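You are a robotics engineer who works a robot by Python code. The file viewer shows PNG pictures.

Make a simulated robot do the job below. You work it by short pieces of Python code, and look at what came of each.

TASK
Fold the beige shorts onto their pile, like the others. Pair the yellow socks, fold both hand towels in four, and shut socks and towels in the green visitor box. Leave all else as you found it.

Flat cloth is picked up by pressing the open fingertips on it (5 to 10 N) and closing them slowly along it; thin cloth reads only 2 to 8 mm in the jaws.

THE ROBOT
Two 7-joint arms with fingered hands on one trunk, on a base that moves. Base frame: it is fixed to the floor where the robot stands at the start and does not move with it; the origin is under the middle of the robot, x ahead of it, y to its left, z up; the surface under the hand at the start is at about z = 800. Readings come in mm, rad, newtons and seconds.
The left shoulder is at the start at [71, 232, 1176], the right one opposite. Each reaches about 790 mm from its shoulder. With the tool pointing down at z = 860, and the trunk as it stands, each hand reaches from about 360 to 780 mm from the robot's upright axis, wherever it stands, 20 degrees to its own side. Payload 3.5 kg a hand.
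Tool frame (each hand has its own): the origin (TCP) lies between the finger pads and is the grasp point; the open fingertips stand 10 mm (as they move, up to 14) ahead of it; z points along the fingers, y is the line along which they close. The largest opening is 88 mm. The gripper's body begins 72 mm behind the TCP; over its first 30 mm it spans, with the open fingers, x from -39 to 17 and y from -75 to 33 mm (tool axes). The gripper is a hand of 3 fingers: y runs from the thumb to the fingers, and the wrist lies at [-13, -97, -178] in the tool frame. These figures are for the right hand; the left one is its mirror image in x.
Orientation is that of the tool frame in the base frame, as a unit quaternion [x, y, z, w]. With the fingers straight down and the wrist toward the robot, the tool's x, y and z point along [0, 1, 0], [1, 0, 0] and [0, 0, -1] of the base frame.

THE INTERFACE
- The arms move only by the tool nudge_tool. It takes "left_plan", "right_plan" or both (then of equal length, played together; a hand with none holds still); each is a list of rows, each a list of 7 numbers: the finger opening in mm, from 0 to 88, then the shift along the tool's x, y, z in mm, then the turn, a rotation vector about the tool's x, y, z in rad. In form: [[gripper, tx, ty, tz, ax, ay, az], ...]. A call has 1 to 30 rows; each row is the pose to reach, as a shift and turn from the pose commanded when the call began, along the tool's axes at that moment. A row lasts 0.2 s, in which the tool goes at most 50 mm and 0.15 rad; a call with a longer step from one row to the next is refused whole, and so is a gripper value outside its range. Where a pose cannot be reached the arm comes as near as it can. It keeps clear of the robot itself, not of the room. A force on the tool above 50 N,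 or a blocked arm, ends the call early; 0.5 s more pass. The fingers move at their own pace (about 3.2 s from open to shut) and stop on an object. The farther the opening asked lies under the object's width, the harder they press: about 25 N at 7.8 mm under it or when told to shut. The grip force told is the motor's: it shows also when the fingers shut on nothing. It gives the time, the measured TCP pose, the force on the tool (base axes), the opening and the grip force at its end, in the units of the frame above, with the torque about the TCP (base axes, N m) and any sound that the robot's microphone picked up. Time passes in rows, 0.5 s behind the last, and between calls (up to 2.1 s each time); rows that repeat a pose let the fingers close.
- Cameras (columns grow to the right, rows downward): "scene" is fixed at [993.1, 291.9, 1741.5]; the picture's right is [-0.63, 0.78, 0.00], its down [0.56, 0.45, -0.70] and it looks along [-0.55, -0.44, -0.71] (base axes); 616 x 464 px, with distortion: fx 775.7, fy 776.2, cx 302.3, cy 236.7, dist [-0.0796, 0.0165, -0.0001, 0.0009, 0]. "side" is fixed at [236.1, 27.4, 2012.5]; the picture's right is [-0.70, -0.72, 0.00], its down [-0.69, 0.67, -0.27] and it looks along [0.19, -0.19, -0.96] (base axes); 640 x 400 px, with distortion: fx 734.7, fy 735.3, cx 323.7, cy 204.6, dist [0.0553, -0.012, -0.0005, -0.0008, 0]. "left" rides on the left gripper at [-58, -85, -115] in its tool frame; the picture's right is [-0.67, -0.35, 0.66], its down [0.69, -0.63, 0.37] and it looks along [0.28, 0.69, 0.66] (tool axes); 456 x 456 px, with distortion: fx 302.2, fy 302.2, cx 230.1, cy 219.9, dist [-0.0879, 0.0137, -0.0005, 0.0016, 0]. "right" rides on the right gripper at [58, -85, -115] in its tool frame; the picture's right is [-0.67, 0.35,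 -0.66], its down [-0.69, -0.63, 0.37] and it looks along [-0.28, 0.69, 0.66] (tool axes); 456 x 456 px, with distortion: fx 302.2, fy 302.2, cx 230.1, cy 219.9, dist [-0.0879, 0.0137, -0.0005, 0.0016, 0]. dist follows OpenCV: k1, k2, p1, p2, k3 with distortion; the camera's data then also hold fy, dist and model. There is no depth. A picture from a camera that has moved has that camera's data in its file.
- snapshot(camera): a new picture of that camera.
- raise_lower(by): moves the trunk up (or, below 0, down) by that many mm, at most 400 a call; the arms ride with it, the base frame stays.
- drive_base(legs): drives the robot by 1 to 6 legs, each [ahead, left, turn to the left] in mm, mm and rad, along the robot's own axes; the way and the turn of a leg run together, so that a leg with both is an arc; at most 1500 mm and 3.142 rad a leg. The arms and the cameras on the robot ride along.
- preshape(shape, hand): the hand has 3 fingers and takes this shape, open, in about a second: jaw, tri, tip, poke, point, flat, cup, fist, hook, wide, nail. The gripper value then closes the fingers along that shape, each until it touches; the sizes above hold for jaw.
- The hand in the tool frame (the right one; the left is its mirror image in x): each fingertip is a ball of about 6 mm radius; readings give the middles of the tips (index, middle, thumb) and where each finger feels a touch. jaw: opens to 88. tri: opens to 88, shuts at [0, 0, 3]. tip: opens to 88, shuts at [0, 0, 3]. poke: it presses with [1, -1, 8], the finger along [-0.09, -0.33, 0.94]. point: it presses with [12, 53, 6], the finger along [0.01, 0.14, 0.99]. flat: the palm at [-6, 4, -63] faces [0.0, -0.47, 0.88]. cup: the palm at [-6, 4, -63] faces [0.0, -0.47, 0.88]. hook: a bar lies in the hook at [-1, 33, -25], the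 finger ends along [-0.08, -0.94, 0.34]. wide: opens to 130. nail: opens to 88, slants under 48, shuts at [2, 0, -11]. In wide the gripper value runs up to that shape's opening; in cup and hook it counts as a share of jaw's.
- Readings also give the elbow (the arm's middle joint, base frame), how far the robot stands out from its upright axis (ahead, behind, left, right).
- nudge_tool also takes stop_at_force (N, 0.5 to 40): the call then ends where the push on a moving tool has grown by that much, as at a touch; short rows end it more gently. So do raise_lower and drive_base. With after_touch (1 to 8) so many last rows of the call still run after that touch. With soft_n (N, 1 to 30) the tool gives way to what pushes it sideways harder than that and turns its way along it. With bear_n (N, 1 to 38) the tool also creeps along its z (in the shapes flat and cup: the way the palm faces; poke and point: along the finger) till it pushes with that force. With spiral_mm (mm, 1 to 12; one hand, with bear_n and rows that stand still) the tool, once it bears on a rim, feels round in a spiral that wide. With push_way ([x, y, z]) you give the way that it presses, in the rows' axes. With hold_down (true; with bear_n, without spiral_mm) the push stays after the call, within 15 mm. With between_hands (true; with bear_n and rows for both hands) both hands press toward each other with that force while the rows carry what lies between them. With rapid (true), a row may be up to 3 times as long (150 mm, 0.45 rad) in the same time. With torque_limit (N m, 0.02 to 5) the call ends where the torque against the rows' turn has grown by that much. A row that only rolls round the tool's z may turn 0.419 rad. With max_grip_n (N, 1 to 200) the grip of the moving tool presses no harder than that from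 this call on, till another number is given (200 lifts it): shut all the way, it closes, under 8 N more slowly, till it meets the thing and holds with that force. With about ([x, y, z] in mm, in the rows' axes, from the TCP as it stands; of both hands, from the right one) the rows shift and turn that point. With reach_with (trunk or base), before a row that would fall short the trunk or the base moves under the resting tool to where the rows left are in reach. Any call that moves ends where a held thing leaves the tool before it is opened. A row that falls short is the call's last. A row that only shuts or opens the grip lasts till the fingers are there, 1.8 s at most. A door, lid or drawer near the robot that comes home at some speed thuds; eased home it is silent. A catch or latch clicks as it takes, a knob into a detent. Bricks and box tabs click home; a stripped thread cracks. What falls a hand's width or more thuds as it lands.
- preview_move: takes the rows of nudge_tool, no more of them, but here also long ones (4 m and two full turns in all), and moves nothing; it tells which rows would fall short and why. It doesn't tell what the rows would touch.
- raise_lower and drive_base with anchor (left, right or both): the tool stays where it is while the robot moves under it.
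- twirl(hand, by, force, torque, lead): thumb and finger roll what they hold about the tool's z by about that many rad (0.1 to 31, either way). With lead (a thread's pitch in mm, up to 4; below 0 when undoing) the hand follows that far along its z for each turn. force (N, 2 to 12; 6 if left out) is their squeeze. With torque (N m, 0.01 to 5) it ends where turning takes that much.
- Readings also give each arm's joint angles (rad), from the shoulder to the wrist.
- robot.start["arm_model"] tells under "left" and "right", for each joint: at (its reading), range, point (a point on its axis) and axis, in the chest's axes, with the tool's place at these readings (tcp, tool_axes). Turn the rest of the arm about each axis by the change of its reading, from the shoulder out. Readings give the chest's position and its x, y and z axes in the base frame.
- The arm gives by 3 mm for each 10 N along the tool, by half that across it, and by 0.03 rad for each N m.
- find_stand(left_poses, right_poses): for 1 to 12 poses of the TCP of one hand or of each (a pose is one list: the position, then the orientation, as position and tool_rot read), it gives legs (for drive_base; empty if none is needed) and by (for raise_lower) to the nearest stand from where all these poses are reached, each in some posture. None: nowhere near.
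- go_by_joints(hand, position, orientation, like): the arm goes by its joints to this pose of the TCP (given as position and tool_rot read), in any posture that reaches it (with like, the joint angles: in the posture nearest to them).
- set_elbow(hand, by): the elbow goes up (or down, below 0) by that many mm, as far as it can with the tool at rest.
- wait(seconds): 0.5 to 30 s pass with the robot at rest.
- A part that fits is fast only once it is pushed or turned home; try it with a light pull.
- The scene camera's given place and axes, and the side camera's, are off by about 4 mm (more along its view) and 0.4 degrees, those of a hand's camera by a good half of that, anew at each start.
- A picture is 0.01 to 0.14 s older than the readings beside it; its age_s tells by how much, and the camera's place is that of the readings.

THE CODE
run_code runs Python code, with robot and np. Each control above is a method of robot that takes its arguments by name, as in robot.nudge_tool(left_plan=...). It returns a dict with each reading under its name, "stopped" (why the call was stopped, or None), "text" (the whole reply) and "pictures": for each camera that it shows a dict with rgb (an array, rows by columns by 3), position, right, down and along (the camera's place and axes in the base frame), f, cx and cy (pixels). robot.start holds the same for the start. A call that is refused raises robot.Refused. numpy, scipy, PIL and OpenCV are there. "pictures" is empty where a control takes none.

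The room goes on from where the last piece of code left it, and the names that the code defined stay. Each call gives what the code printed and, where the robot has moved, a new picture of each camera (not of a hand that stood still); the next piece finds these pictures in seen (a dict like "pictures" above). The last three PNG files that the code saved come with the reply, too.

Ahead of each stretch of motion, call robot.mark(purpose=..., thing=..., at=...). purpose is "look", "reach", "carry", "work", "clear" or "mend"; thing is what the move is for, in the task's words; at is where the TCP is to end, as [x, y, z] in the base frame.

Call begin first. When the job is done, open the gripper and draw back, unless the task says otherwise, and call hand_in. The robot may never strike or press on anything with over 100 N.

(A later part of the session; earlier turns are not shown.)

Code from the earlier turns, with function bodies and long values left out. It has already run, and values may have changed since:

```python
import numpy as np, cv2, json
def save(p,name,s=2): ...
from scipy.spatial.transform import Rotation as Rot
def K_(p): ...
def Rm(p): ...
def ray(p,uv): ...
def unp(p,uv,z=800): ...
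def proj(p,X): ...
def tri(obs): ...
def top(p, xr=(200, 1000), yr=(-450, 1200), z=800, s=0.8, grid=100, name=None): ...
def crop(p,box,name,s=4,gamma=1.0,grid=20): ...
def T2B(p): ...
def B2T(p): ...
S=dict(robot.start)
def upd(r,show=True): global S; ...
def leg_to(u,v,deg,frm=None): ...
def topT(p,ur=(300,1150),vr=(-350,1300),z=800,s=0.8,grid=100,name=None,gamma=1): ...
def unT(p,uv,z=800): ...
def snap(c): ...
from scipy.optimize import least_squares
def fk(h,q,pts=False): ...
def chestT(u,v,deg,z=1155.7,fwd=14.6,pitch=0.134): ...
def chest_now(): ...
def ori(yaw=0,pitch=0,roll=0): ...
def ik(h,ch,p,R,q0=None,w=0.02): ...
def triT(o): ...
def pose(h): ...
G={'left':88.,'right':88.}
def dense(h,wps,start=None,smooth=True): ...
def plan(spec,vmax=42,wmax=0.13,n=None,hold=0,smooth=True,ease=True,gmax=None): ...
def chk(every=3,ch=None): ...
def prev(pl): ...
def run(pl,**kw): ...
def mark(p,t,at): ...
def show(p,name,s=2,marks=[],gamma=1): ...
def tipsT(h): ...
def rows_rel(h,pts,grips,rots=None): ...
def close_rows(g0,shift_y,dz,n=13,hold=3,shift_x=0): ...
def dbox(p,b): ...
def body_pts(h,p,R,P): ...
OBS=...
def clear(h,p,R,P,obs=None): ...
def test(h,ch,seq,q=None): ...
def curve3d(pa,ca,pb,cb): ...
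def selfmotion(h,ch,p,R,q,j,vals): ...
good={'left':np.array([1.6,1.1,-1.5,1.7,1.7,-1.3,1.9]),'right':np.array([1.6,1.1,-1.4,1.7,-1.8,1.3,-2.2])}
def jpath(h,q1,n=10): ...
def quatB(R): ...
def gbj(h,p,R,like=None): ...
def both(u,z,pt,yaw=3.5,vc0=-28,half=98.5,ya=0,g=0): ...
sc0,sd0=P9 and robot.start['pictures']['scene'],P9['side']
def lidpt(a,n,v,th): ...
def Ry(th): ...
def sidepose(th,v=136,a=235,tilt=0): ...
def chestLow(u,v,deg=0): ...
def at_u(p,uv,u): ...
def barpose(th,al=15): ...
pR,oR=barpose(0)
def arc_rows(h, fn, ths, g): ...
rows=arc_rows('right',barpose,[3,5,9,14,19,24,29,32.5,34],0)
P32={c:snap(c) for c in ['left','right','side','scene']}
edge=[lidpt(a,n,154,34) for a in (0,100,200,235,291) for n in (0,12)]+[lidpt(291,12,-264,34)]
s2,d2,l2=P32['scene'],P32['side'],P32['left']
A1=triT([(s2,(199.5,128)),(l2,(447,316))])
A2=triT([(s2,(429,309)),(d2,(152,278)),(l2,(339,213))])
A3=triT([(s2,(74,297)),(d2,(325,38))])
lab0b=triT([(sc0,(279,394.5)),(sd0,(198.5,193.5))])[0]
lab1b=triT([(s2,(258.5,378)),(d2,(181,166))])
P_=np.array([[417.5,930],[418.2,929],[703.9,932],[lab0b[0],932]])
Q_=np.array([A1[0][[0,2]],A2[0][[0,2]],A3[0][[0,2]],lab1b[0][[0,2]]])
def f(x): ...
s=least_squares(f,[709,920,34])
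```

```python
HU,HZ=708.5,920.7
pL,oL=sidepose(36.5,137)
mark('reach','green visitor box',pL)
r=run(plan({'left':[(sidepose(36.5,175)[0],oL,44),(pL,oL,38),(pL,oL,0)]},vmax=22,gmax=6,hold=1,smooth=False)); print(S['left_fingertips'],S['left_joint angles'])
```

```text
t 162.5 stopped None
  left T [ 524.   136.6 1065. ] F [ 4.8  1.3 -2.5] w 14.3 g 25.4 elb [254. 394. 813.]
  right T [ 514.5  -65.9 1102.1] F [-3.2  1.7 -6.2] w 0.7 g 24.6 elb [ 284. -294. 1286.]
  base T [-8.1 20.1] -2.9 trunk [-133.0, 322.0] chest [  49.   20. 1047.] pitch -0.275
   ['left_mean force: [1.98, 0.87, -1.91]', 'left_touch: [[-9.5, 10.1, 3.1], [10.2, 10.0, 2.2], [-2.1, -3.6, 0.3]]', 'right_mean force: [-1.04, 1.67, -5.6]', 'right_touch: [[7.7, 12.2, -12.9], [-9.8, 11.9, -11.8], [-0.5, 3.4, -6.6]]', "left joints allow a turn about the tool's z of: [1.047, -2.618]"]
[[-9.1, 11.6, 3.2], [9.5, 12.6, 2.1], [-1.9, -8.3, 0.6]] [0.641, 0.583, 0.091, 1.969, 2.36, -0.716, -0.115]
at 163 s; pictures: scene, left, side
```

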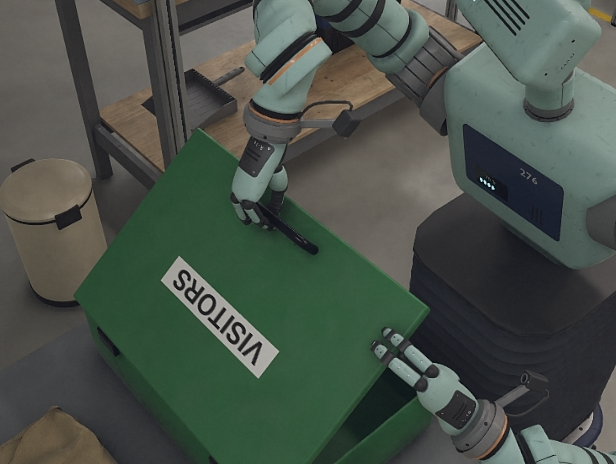

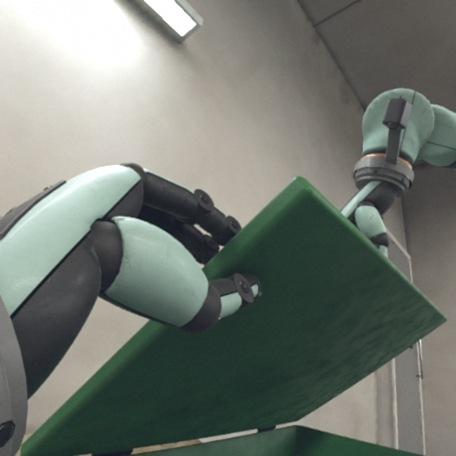

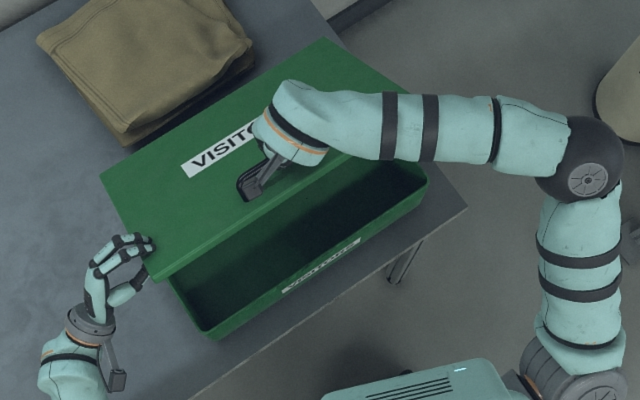

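```python
p,R=pose('right')
pl=plan({'right':[(p,R,30),(p-R[:,2]*40,R,44),([420,-150,1190],ori(0,10),60)]},vmax=35,gmax=6)
prev(pl)
mark('clear','green visitor box',[420,-150,1190])
r=run(pl)
sp=lambda t: sidepose(t,137)
rows=arc_rows('left',sp,[36.5,39,44,51,58,64,69,72],0); print(robot.preview_move(left_plan=arc_rows('left',sp,[36.5]+list(range(40,112,5)),0))['text'].split('\n')[0])
mark('work','green visitor box',sp(100)[0])
r=run({'left_plan':rows})
r=run({'left_plan':arc_rows('left',sp,list(np.arange(72,111,2.0)),0)},stop_at_force=7)
p,_=pose('left'); print('angle',np.degrees(np.arctan2(p[2]-HZ,HU-p[0])-np.arctan2(6,235)))
```

```text
rows 15 every row is in reach
right fingertips at the last pose, as now bent (base frame): [[396.0, -215.0, 1188.0], [389.0, -229.0, 1189.0], [391.0, -220.0, 1191.0]]
t 167.4 stopped None
  left T [ 523.1  137.1 1064.7] F [ 0.3  2.8 -3.2] w 13.1 g 25.0 elb [254. 392. 812.]
  right T [ 420.5 -151.1 1190. ] F [2.  3.1 0.7] w 61.5 g 0.0 elb [ 199. -422. 1258.]
  base T [-8.1 20.1] -2.9 trunk [-133.0, 322.0] chest [  48.   20. 1047.] pitch -0.2733
   ['left_touch: [[-4.1, 9.6, 3.4], [8.4, 8.8, 1.8], [-1.1, -5.3, 0.8]]', "right joints allow a turn about the tool's z of: [1.571, -0.524]"]
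every row is in reach
t 169.3 stopped None
  left T [ 640.4  137.  1146.3] F [ 0.2  1.8 -3.9] w 13.0 g 25.1 elb [331. 457. 986.]
  right T [ 419.7 -150.7 1190.5] F [0.2 1.1 0.2] w 61.5 g 0.0 elb [ 199. -421. 1259.]
  base T [-8.1 20.1] -2.9 trunk [-133.0, 322.0] chest [  48.   20. 1047.] pitch -0.2731
   ['left_touch: [[-9.4, 8.1, 3.0], [8.4, 8.3, 2.0], [-3.6, -6.0, 1.4]]', "left joints allow a turn about the tool's z of: [1.745, -1.92]"]
t 173.8 stopped stopped in row 12 (left hand): the force on the tool changed by as much as was asked; the commanded pose now lies on the row's line, as far along as the tool got
  left T [ 730.6  137.  1158.3] F [-1.   2.8  0.8] w 13.3 g 25.5 elb [ 379.  404. 1048.]
  right T [ 419.6 -150.6 1190.6] F [-1.2  0.4  1.3] w 61.5 g 0.1 elb [ 199. -421. 1259.]
  base T [-8.1 20.1] -2.9 trunk [-133.0, 322.0] chest [  47.   20. 1047.] pitch -0.273
   ['left_touch: [[-6.5, 9.0, 2.2], [9.6, 8.8, 2.2], [-2.7, -4.8, 0.8]]', "left joints allow a turn about the tool's z of: [1.222, -1.047]", "stopped in row 12 (left hand): the force on the tool changed by as much as was asked; the commanded pose now lies on the row's line, as far along as the tool got"]
angle 93.86326335925298
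at 174 s; pictures: scene, right, left, side
```

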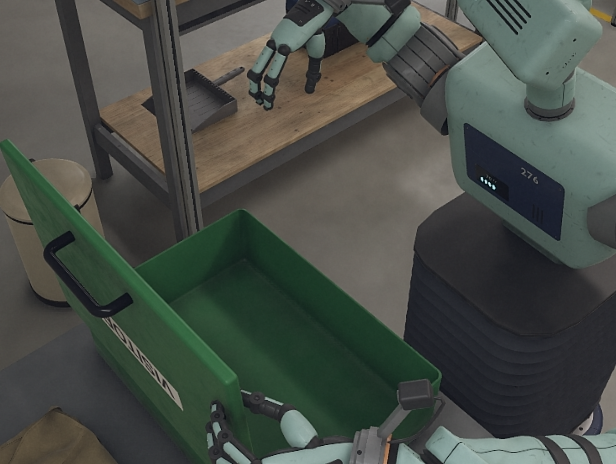

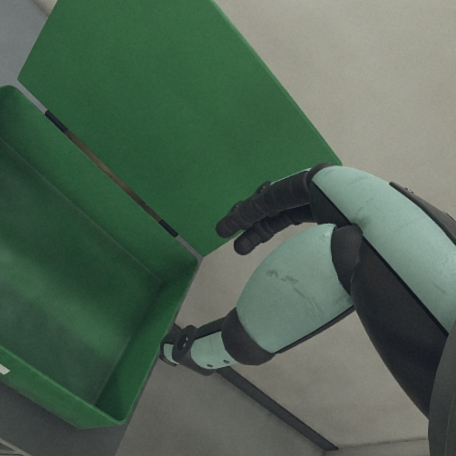

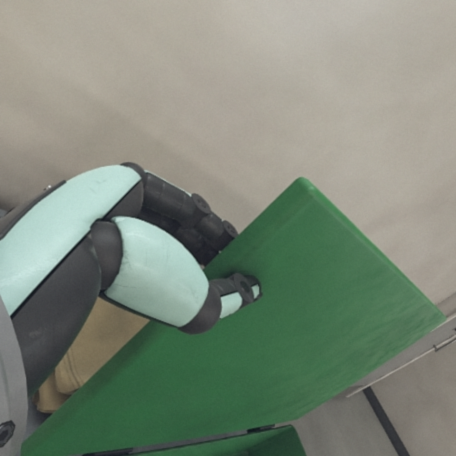

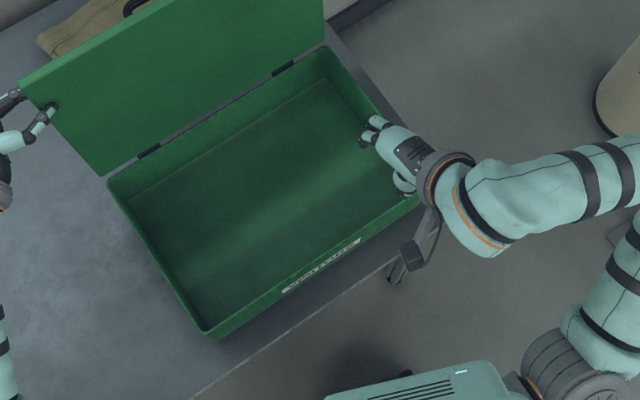

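```python
r=run({'left_plan':arc_rows('left',sp,list(np.arange(94,113,1.5)),0)},stop_at_force=8)
p,_=pose('left'); print('angle',np.degrees(np.arctan2(p[2]-HZ,HU-p[0])-np.arctan2(6,235)))
```

```text
t 177.4 stopped stopped in row 12 (left hand): the force on the tool changed by as much as was asked; the commanded pose now lies on the row's line, as far along as the tool got
  left T [ 792.5  136.9 1147.3] F [-6.1  2.5  0. ] w 13.2 g 25.0 elb [ 414.  283. 1115.]
  right T [ 419.1 -151.1 1190.8] F [-1.   0.6  1.8] w 61.5 g 0.0 elb [ 199. -421. 1258.]
  base T [-8.1 20.1] -2.9 trunk [-132.0, 323.0] chest [  47.   19. 1046.] pitch -0.2733
   ['left_touch: [[-4.8, 7.9, 3.8], [8.7, 8.5, 1.7], [-0.7, -6.9, 1.0]]', 'left hand out of reach, approached as far as the arm can: row 11 (row 11: the arm is stretched; short by 4.0 mm and 0.017 rad)', "left joints allow a turn about the tool's z of: [0.698, 0.0]", "stopped in row 12 (left hand): the force on the tool changed by as much as was asked; the commanded pose now lies on the row's line, as far along as the tool got"]
angle 108.86927832034917
at 177 s; pictures: scene, left, side
```

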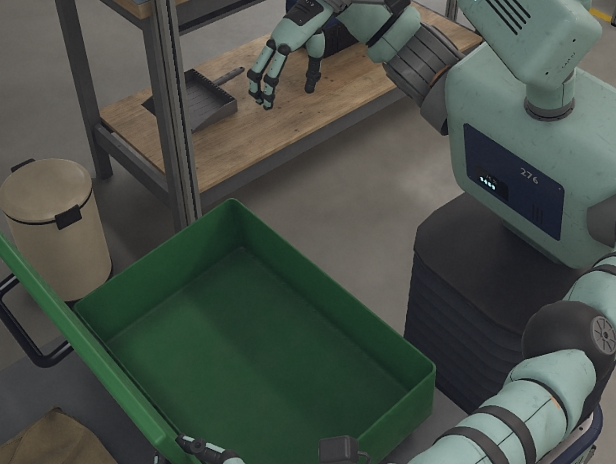

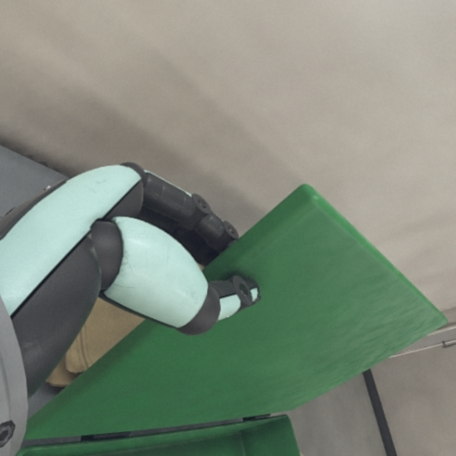

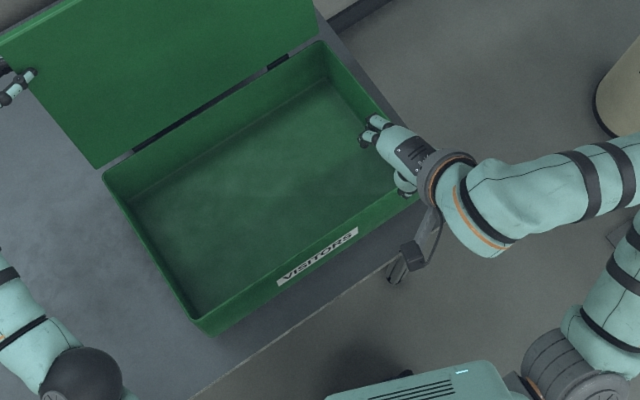

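```python
print(S.keys())
print(pose('left'), G)
```

```text
dict_keys(['stopped', 'text', 't', 'left_position', 'left_tool_rot', 'left_wrist_force', 'left_moment', 'left_width', 'left_gripper_force', 'left_shape', 'left_fingertips', 'left_joint angles', 'left_elbow', 'right_position', 'right_tool_rot', 'right_wrist_force', 'right_moment', 'right_width', 'right_gripper_force', 'right_shape', 'right_fingertips', 'right_joint angles', 'right_elbow', 'trunk travel left (down, up)', 'robot x, y, heading', 'stands out', 'chest position', 'chest axes', 'pictures', 'arm_model', "left joints allow a turn about the tool's z of", "right joints allow a turn about the tool's z of", 'left_mean force', 'right_mean force', 'stopped in row 6 (left hand)', 'left hand out of reach, approached as far as the arm can', 'stopped in row 7 (left hand)', 'stopped in row 7 (right hand)', 'right_touch', 'left_touch', 'stopped in row 12 (left hand)'])
(array([ 792.46503196,  136.88247923, 1147.3       ]), array([[-0.32994848,  0.94397735, -0.00638453],
       [-0.00524488, -0.00859633, -0.9999493 ],
       [-0.94398437, -0.32989827,  0.00778739]])) {'left': 0, 'right': 60.0}
at 177 s; pictures: none, as the robot has not moved
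```

```python
mark('mend','green visitor box (let it settle back on the table)',sp(93)[0])
ths=[109,108.5,107.5,106,104.5,103,101.5,100,98.8,97.7,96.7,95.8,95,94.3,93.7,93.2,93]
rows=arc_rows('left',sp,ths,0)
r=run({'left_plan':rows+[rows[-1]]*2})
print(r['text'][-600:])
sd=snap('side'); sc=snap('scene')
from PIL import Image
def side_by(a,b,name,s=2):
    A=np.asarray(a['rgb']);B=np.asarray(b['rgb'])
    im=Image.fromarray(np.concatenate([A,B],0)); im=im.resize((im.width*s,im.height*s),Image.BICUBIC); im.save(name)
side_by(sd0,sd,'sdcmp.png'); side_by(sc0,sc,'sccmp.png')
```

```text
t 181.1 stopped None
  left T [ 727.   136.8 1161.4] F [-0.4  2.3  2. ] w 12.9 g 25.1 elb [ 382.  399. 1031.]
  right T [ 419.5 -151.3 1190.1] F [-1.7  0.4  1.5] w 61.5 g 0.0 elb [ 199. -421. 1258.]
  base T [-8.1 20.1] -2.9 trunk [-132.0, 323.0] chest [  48.   19. 1046.] pitch -0.2746
   ['left_mean force: [0.03, 2.26, 1.88]', 'left_touch: [[-1.2, 9.0, 2.7], [8.5, 9.9, 2.0], [1.1, -4.5, 1.1]]', 'right_mean force: [-1.6, 0.74, 1.53]', "left joints allow a turn about the tool's z of: [1.222, -1.047]"]
t_moment: [-0.12, -0.1, -0.03]
right_width: 61.5
right_gripper_force: 0.0
right_shape: jaw
right_fingertips: [[6.0, 35.0, 4.1], [-9.7, 36.4, 2.5], [-0.1, -35.9, 3.2]]
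right_joint angles: [2.693, 1.41, -1.435, 2.072, -2.004, 1.871, -2.532]
right_elbow: [124.0, -449.0, 1258.0]
left joints allow a turn about the tool's z of: [1.222, -1.047]
trunk travel left (down, up): [-132.0, 323.0]
robot x, y, heading: [-4.6, 21.2, -0.222]
stands out: [770.0, 260.0, 470.0, 490.0]
chest position: [50.2, 10.7, 1045.8]
chest axes: [[0.9377, -0.2131, -0.2746], [0.2216, 0.9751, -0.0001], [0.2678, -0.0608, 0.9616]]
at 181 s; pictures: scene, left, side, sdcmp.png, sccmp.png
```

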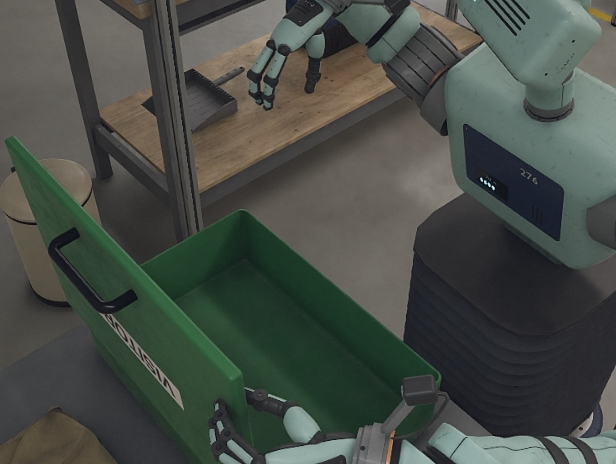

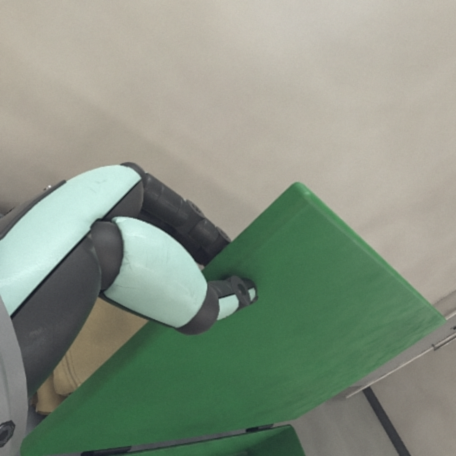

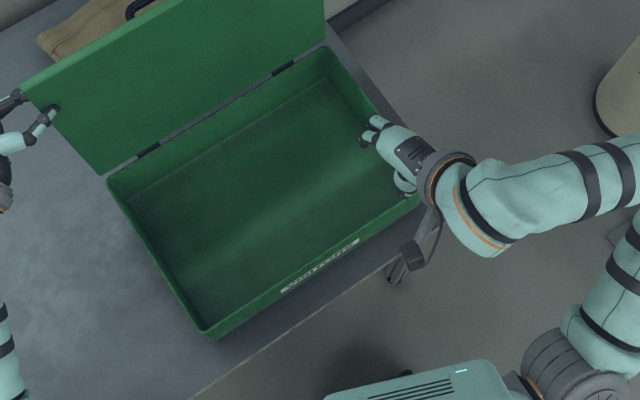

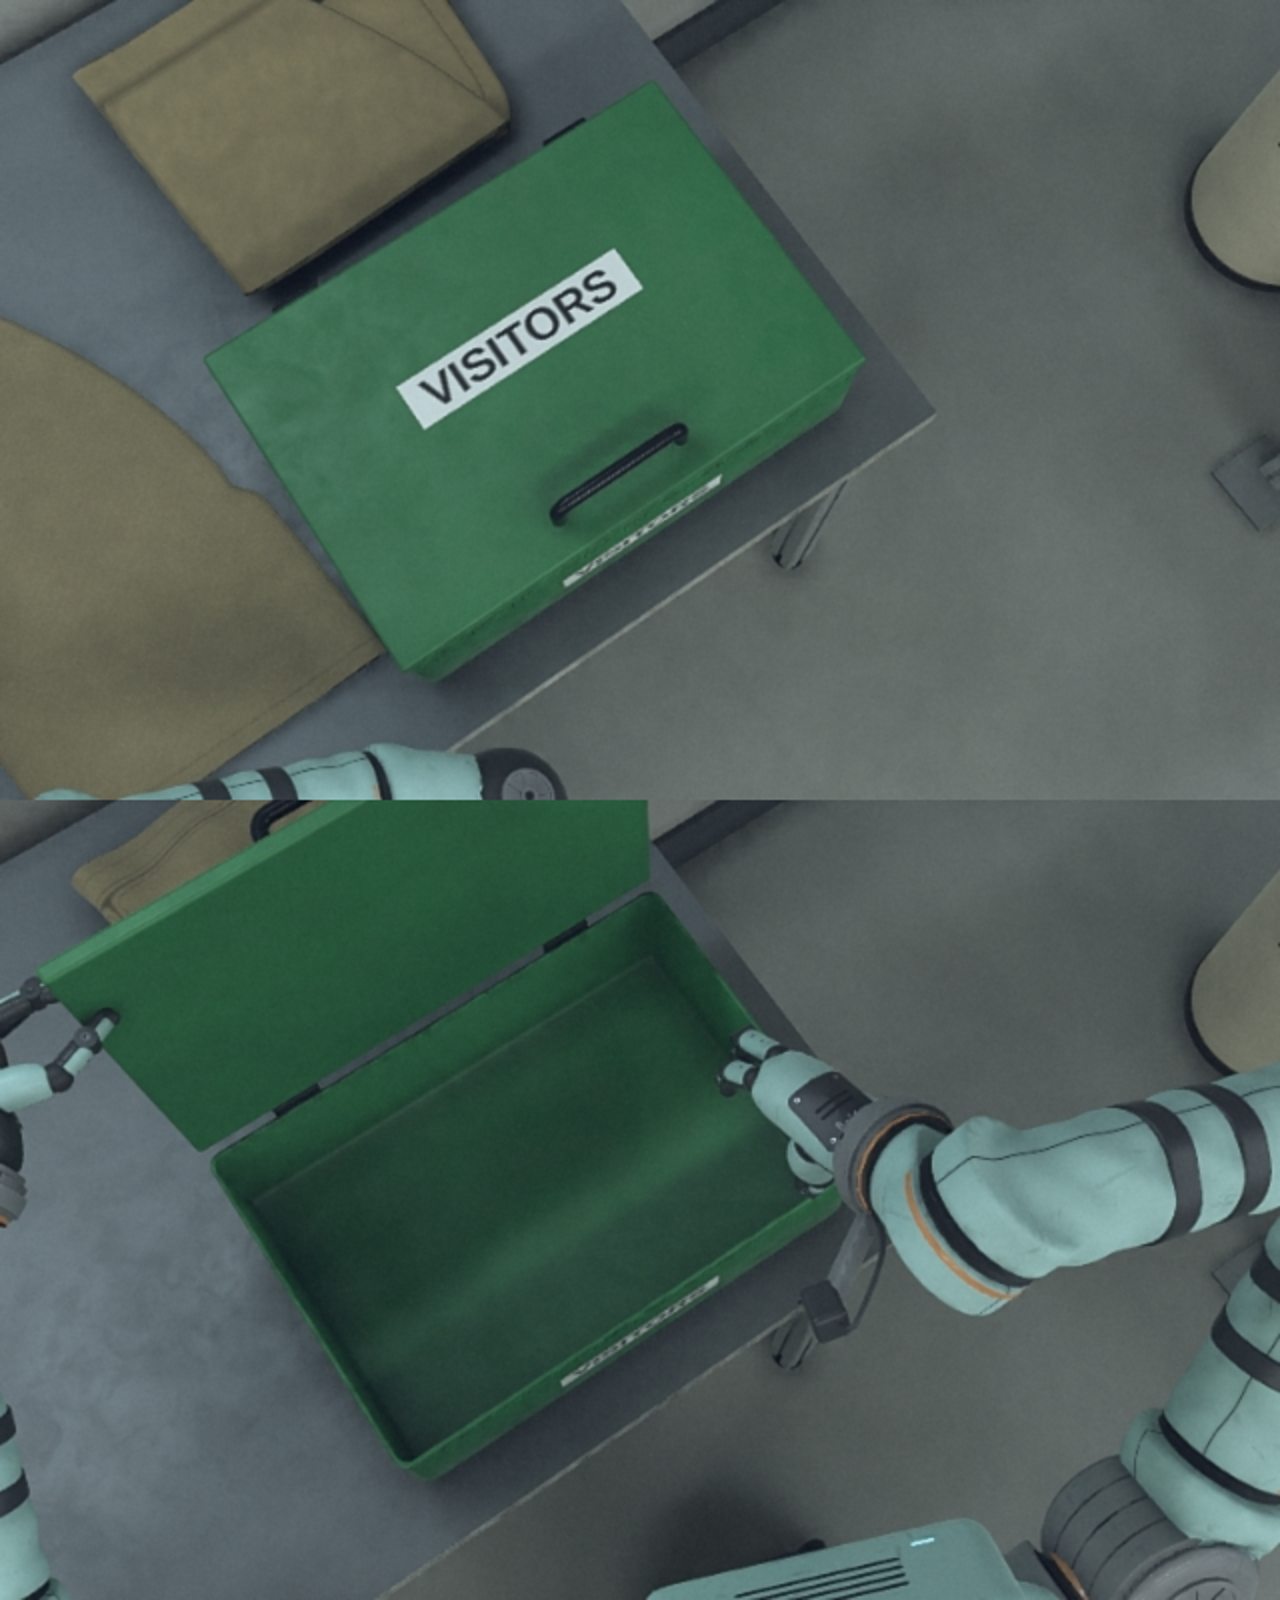

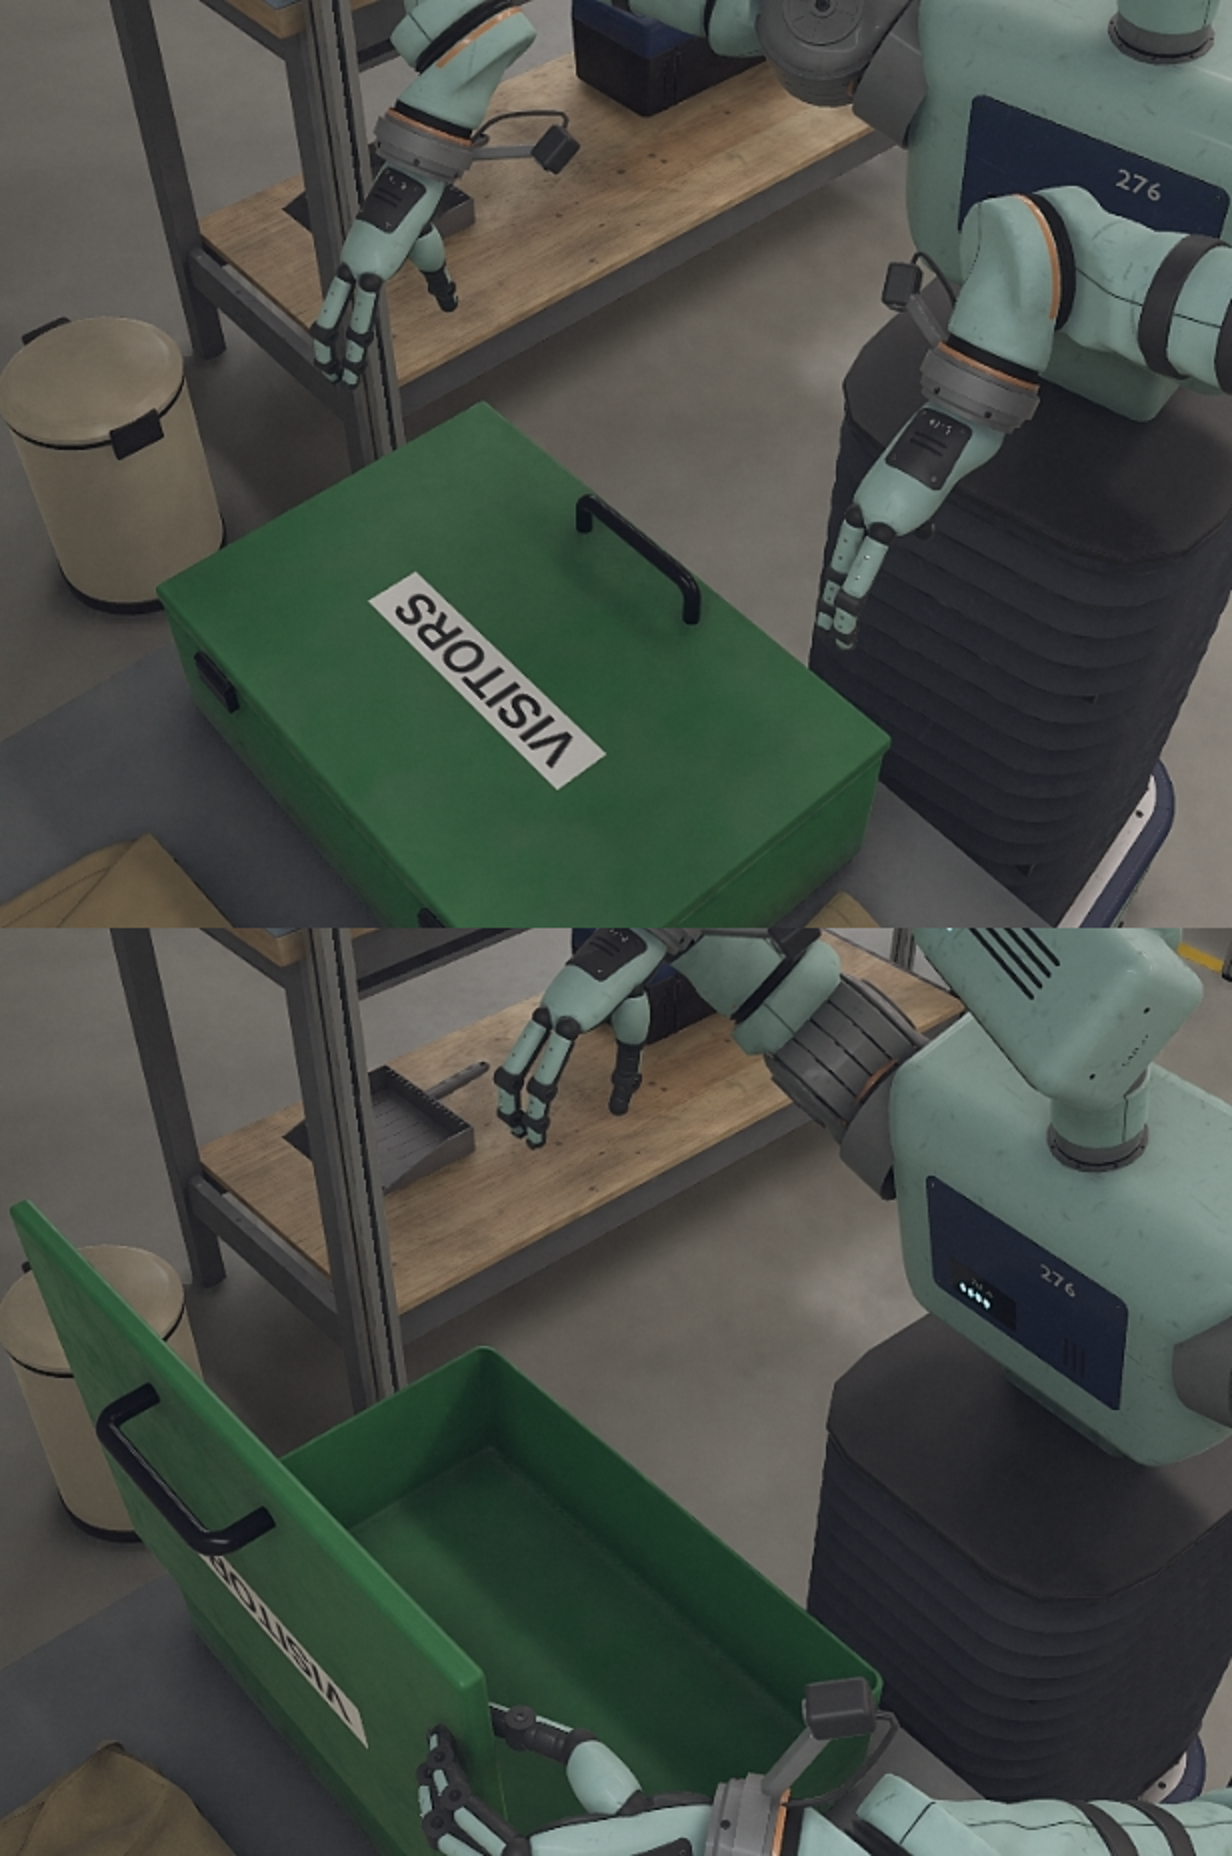

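```python
mark('clear','lid of the green visitor box',sp(93)[0])
r=run({'left_plan':[[g,0,0,0,0,0,0] for g in (16,22,28,34,40,44)]})
print(S['left_fingertips'], r.get('left_touch'))
```

```text
t 184.6 stopped None
  left T [ 727.3  137.  1162.1] F [-0.7  2.1 -2.4] w 43.2 g 0.0 elb [ 382.  399. 1032.]
  right T [ 419.8 -151.2 1190. ] F [-1.6  0.   1.8] w 61.5 g 0.1 elb [ 199. -421. 1258.]
  base T [-8.1 20.1] -2.9 trunk [-131.0, 323.0] chest [  48.   19. 1046.] pitch -0.2753
   ['left_mean force: [-0.31, 2.22, -2.06]', 'right_mean force: [-1.66, 0.36, 1.7]', "left joints allow a turn about the tool's z of: [1.222, -1.047]"]
[[-4.9, 28.0, 2.9], [9.8, 28.0, 2.0], [-0.1, -28.3, 2.1]] None
at 185 s; pictures: scene, left, side
```

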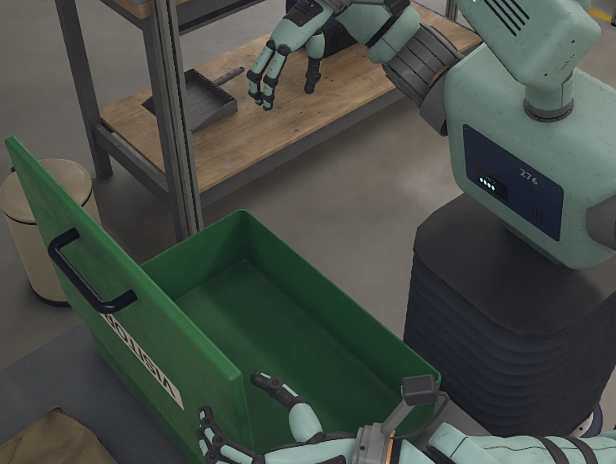

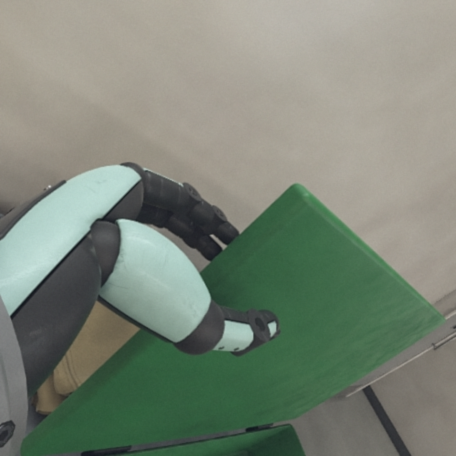

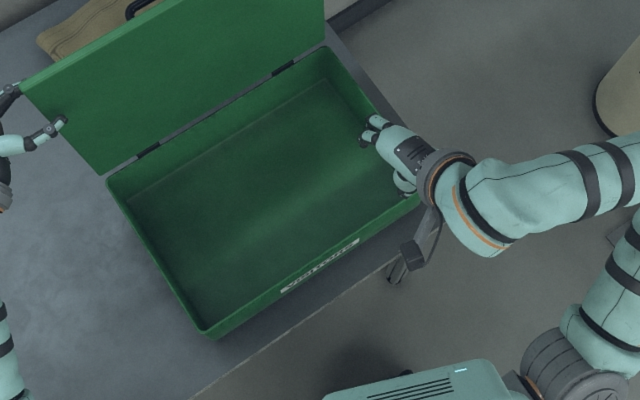

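```python
print(good, OBS)
pL,RL=pose('left'); pR,RR=pose('right')
pl=plan({'left':[(pL+[0,75,0],RL,50),((620,300,1140),ori(-45,35),60),((470,250,1080),ori(0,0),60)],
         'right':[(pR+[0,-3,-15],RR,60),((425,-175,1135),ori(0,5),60),((440,-200,1080),ori(0,0),60)]})
print(len(pl['left_plan'])); prev(pl); chk()
```

```text
{'left': array([ 1.6,  1.1, -1.5,  1.7,  1.7, -1.3,  1.9]), 'right': array([ 1.6,  1.1, -1.4,  1.7, -1.8,  1.3, -2.2])} {'box': (array([ 416., -268.,  800.]), array([705., 155., 934.])), 'handle': (array([ 440., -125.,  930.]), array([458.,   5., 970.])), 'table': (array([ 372., -330.,  770.]), array([1115., 1335.,  800.])), 'wall': (array([ 1112., -3000.,     0.]), array([1500., 3000., 3000.]))}
24
rows 24 every row is in reach
left fingertips at the last pose, as now bent (base frame): [[532.0, 156.0, 1074.0], [534.0, 170.0, 1074.0], [477.0, 170.0, 1075.0]]
right fingertips at the last pose, as now bent (base frame): [[436.0, -272.0, 1076.0], [434.0, -288.0, 1077.0], [365.0, -266.0, 1077.0]]
left 0 [ 727.  149. 1162.] err 0.0 [ 1.48  0.95 -0.49  1.12  2.27 -0.86  1.1 ] el [ 383.  400. 1030.] wr [ 631.  328. 1155.]
left 3 [ 726.  229. 1162.] err 0.0 [ 1.48  1.   -0.38  0.94  2.42 -1.14  0.89] el [ 374.  415. 1040.] wr [ 633.  409. 1165.]
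left 6 [ 711.  262. 1159.] err 0.0 [ 1.51  1.05 -0.34  0.9   2.4  -1.32  0.61] el [ 368.  425. 1055.] wr [ 621.  441. 1191.]
left 9 [ 684.  285. 1154.] err 0.0 [ 1.45  1.14 -0.29  1.05  2.35 -1.37  0.4 ] el [ 349.  450. 1055.] wr [ 588.  454. 1213.]
left 12 [ 649.  297. 1147.] err 0.0 [ 1.32  1.25 -0.2   1.31  2.27 -1.35  0.2 ] el [ 320.  479. 1047.] wr [ 542.  450. 1227.]
left 15 [ 612.  300. 1138.] err 0.0 [ 1.18  1.38 -0.13  1.59  2.14 -1.29  0.19] el [ 284.  506. 1051.] wr [ 488.  427. 1236.]
left 18 [ 560.  287. 1118.] err 0.0 [ 1.28  1.59 -0.32  1.87  2.01 -1.42  0.81] el [ 248.  521. 1099.] wr [ 432.  366. 1256.]
left 21 [ 494.  261. 1090.] err 0.0 [ 1.6   1.6  -0.59  2.11  2.14 -1.88  1.52] el [ 255.  510. 1129.] wr [ 386.  289. 1260.]
left 23 [ 470.  250. 1080.] err 0.0 [ 1.74  1.57 -0.71  2.17  2.26 -2.06  1.78] el [ 265.  502. 1141.] wr [ 373.  263. 1258.]
right 0 [ 420. -152. 1188.] err 0.0 [ 2.68  1.42 -1.44  2.08 -2.01  1.86 -2.53] el [ 201. -422. 1256.] wr [ 294. -165. 1346.]
right 3 [ 420. -156. 1169.] err 0.0 [ 2.65  1.45 -1.44  2.14 -2.01  1.83 -2.49] el [ 201. -429. 1248.] wr [ 295. -170. 1329.]
right 6 [ 420. -161. 1159.] err 0.0 [ 2.63  1.46 -1.44  2.15 -2.    1.81 -2.49] el [ 201. -432. 1244.] wr [ 299. -174. 1321.]
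right 9 [ 422. -165. 1152.] err 0.0 [ 2.61  1.47 -1.45  2.16 -2.    1.81 -2.5 ] el [ 200. -435. 1240.] wr [ 304. -178. 1316.]
right 12 [ 423. -170. 1144.] err 0.0 [ 2.59  1.49 -1.46  2.16 -1.99  1.8  -2.5 ] el [ 200. -438. 1236.] wr [ 309. -183. 1311.]
right 15 [ 426. -177. 1132.] err 0.0 [ 2.57  1.51 -1.47  2.18 -1.98  1.78 -2.51] el [ 199. -443. 1231.] wr [ 315. -189. 1301.]
right 18 [ 430. -185. 1113.] err 0.0 [ 2.52  1.53 -1.49  2.19 -1.98  1.74 -2.51] el [ 199. -448. 1222.] wr [ 325. -198. 1286.]
right 21 [ 437. -196. 1089.] err 0.0 [ 2.47  1.56 -1.51  2.21 -1.98  1.69 -2.51] el [ 199. -454. 1213.] wr [ 339. -209. 1265.]
right 23 [ 440. -200. 1080.] err 0.0 [ 2.45  1.56 -1.52  2.21 -1.98  1.67 -2.51] el [ 199. -457. 1209.] wr [ 343. -213. 1258.]
at 185 s; pictures: scene, side
```

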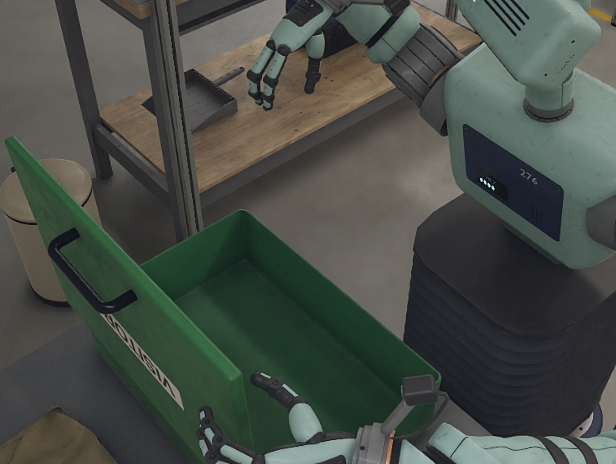

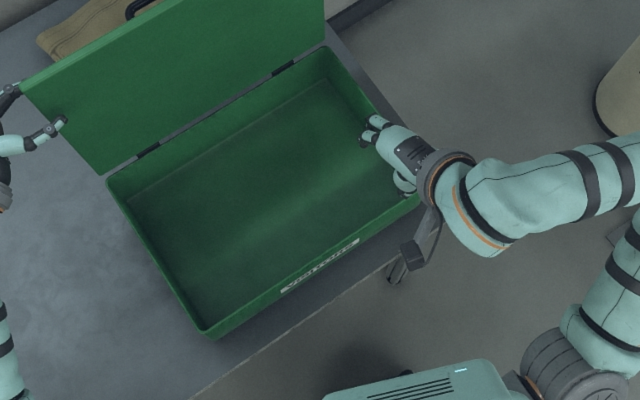

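```python
pl=plan({'left':[(pL+[0,75,0],RL,50),((640,290,1140),ori(-45,35),60),((520,200,1070),ori(0,0),60)],
         'right':[(pR+[0,-3,-15],RR,60),((435,-170,1135),ori(0,5),60),((460,-180,1080),ori(0,0),60)]})
prev(pl)
mark('clear','lid of the green visitor box',(520,200,1070))
r=run(pl); print(S['left_joint angles'],S['right_joint angles'])
p=snap('left'); show(p,'l.png',2)
```

```text
rows 24 every row is in reach
left fingertips at the last pose, as now bent (base frame): [[573.0, 98.0, 1064.0], [575.0, 113.0, 1064.0], [518.0, 112.0, 1065.0]]
right fingertips at the last pose, as now bent (base frame): [[459.0, -255.0, 1076.0], [457.0, -271.0, 1077.0], [388.0, -249.0, 1077.0]]
t 190.4 stopped None
  left T [ 519.3  199.2 1067.4] F [ 0.1 -0.9  0.3] w 57.3 g 0.2 elb [ 315.  460. 1144.]
  right T [ 460.6 -180.  1079.3] F [-1.2  1.   1.5] w 61.5 g 0.0 elb [ 222. -441. 1216.]
  base T [-8.1 20.1] -2.9 trunk [-131.0, 323.0] chest [  48.   19. 1046.] pitch -0.2744
   ["left joints allow a turn about the tool's z of: [1.571, -1.396]", "right joints allow a turn about the tool's z of: [5.585, -0.524]"]
[1.857, 1.365, -0.904, 2.042, 2.112, -2.033, 1.829] [2.416, 1.463, -1.499, 2.15, -2.018, 1.674, -2.47]
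at 190 s; pictures: scene, right, left, side, l.png
```

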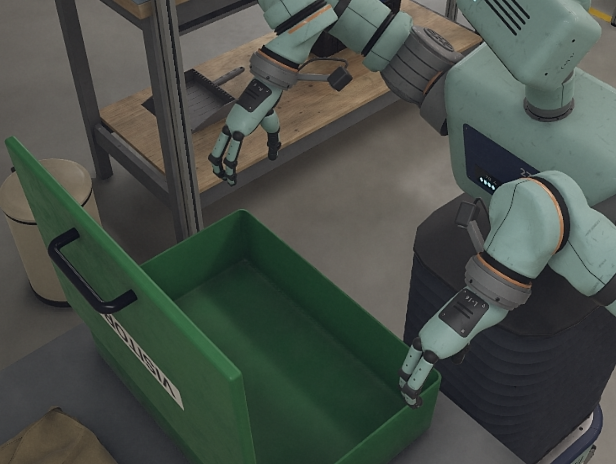

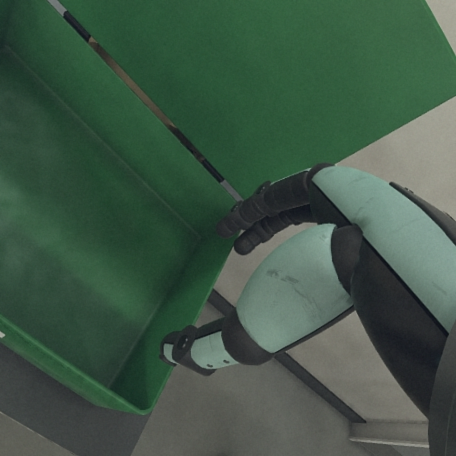

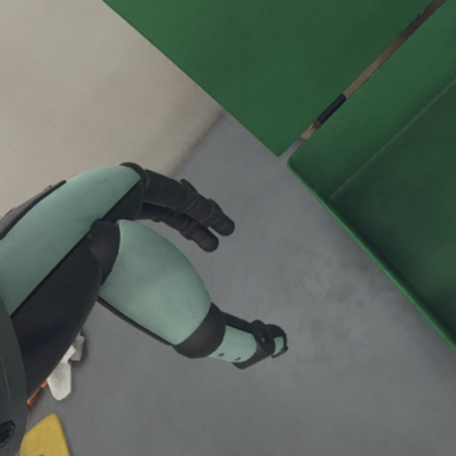

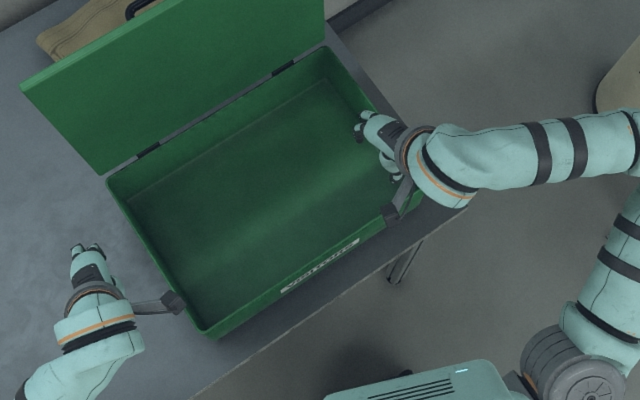

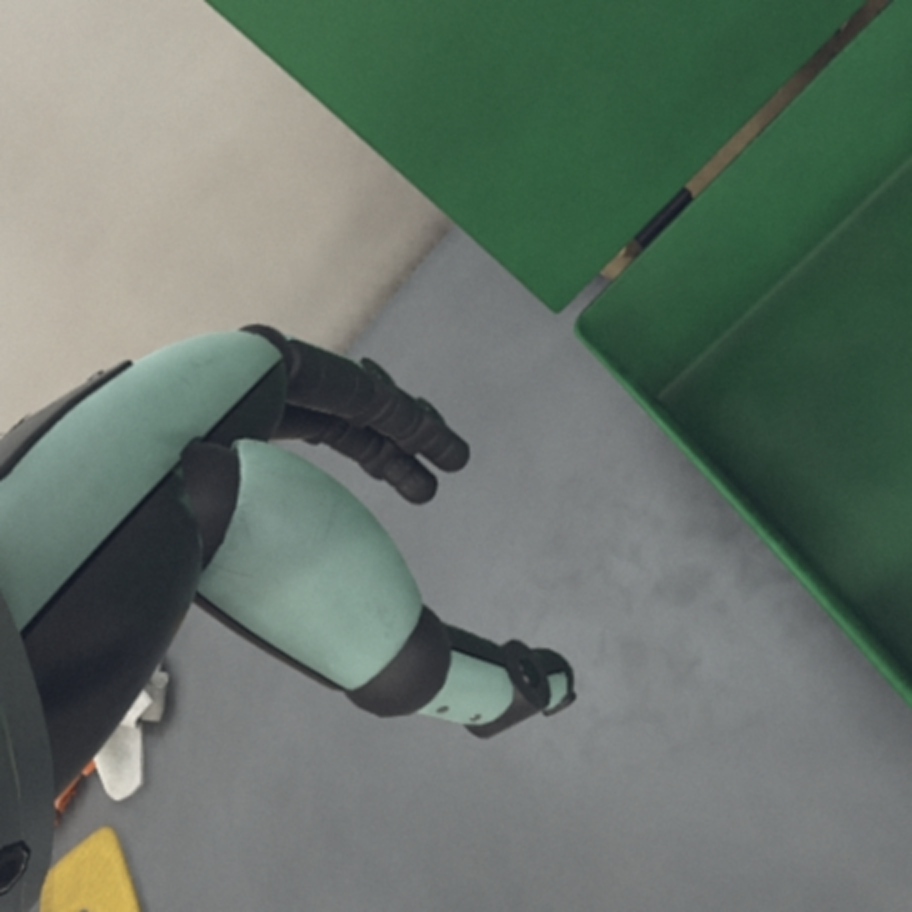

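```python
c=[]
for k,v in list(globals().items()):
    if isinstance(v,dict) and 'rgb' in v and 'along' in v and np.asarray(v['rgb']).shape[0]==456:
        c.append((k,B2T(v['position']).round(),B2T(v['along']).round(2)))
for x in c: print(x)
```

```text
('L', array([ 342.,   44., 1170.]), array([ 0.64,  0.4 , -0.66]))
('Rr', array([ 414., -190., 1184.]), array([ 0.73, -0.16, -0.66]))
('L1', array([ 407.,  514., 1170.]), array([ 0.69,  0.28, -0.66]))
('R1', array([ 438.,  271., 1184.]), array([ 0.69, -0.29, -0.66]))
('p', array([ 433.,  141., 1182.]), array([ 0.7 ,  0.28, -0.66]))
('l', array([ 683.,    4., 1124.]), array([ 0.68,  0.33, -0.66]))
('r_', array([ 687.,  -77., 1127.]), array([ 0.71, -0.24, -0.66]))
('l2', array([ 421.,  314., 1019.]), array([ 0.63, -0.66,  0.41]))
at 190 s; pictures: none, as the robot has not moved
```

```python
mark('reach','yellow socks',(470,1110,1067))
r=upd(robot.drive_base(legs=[leg_to(-60,900,0)]))
L2=snap('left'); R2=snap('right')
topT(L2,(330,1130),(600,1400),800,1.2,50,'tl.png'); topT(R2,(330,1130),(600,1400),800,1.2,50,'tr.png')
```

```text
t 195.3 stopped None
  left T [ 460.4 1127.1 1067.5] F [ 0.5 -0.6  0. ] w 57.3 g 0.1 elb [ 245. 1380. 1144.]
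  right T [ 419.5  745.1 1078.9] F [-0.9  1.1  1.2] w 61.5 g 0.1 elb [ 193.  474. 1216.]
  base T [-58.  926.6] -0.2 trunk [-132.0, 323.0] chest [  -2.  925. 1046.] pitch -0.2745
at 195 s; pictures: scene, right, left, side, tl.png, tr.png
```

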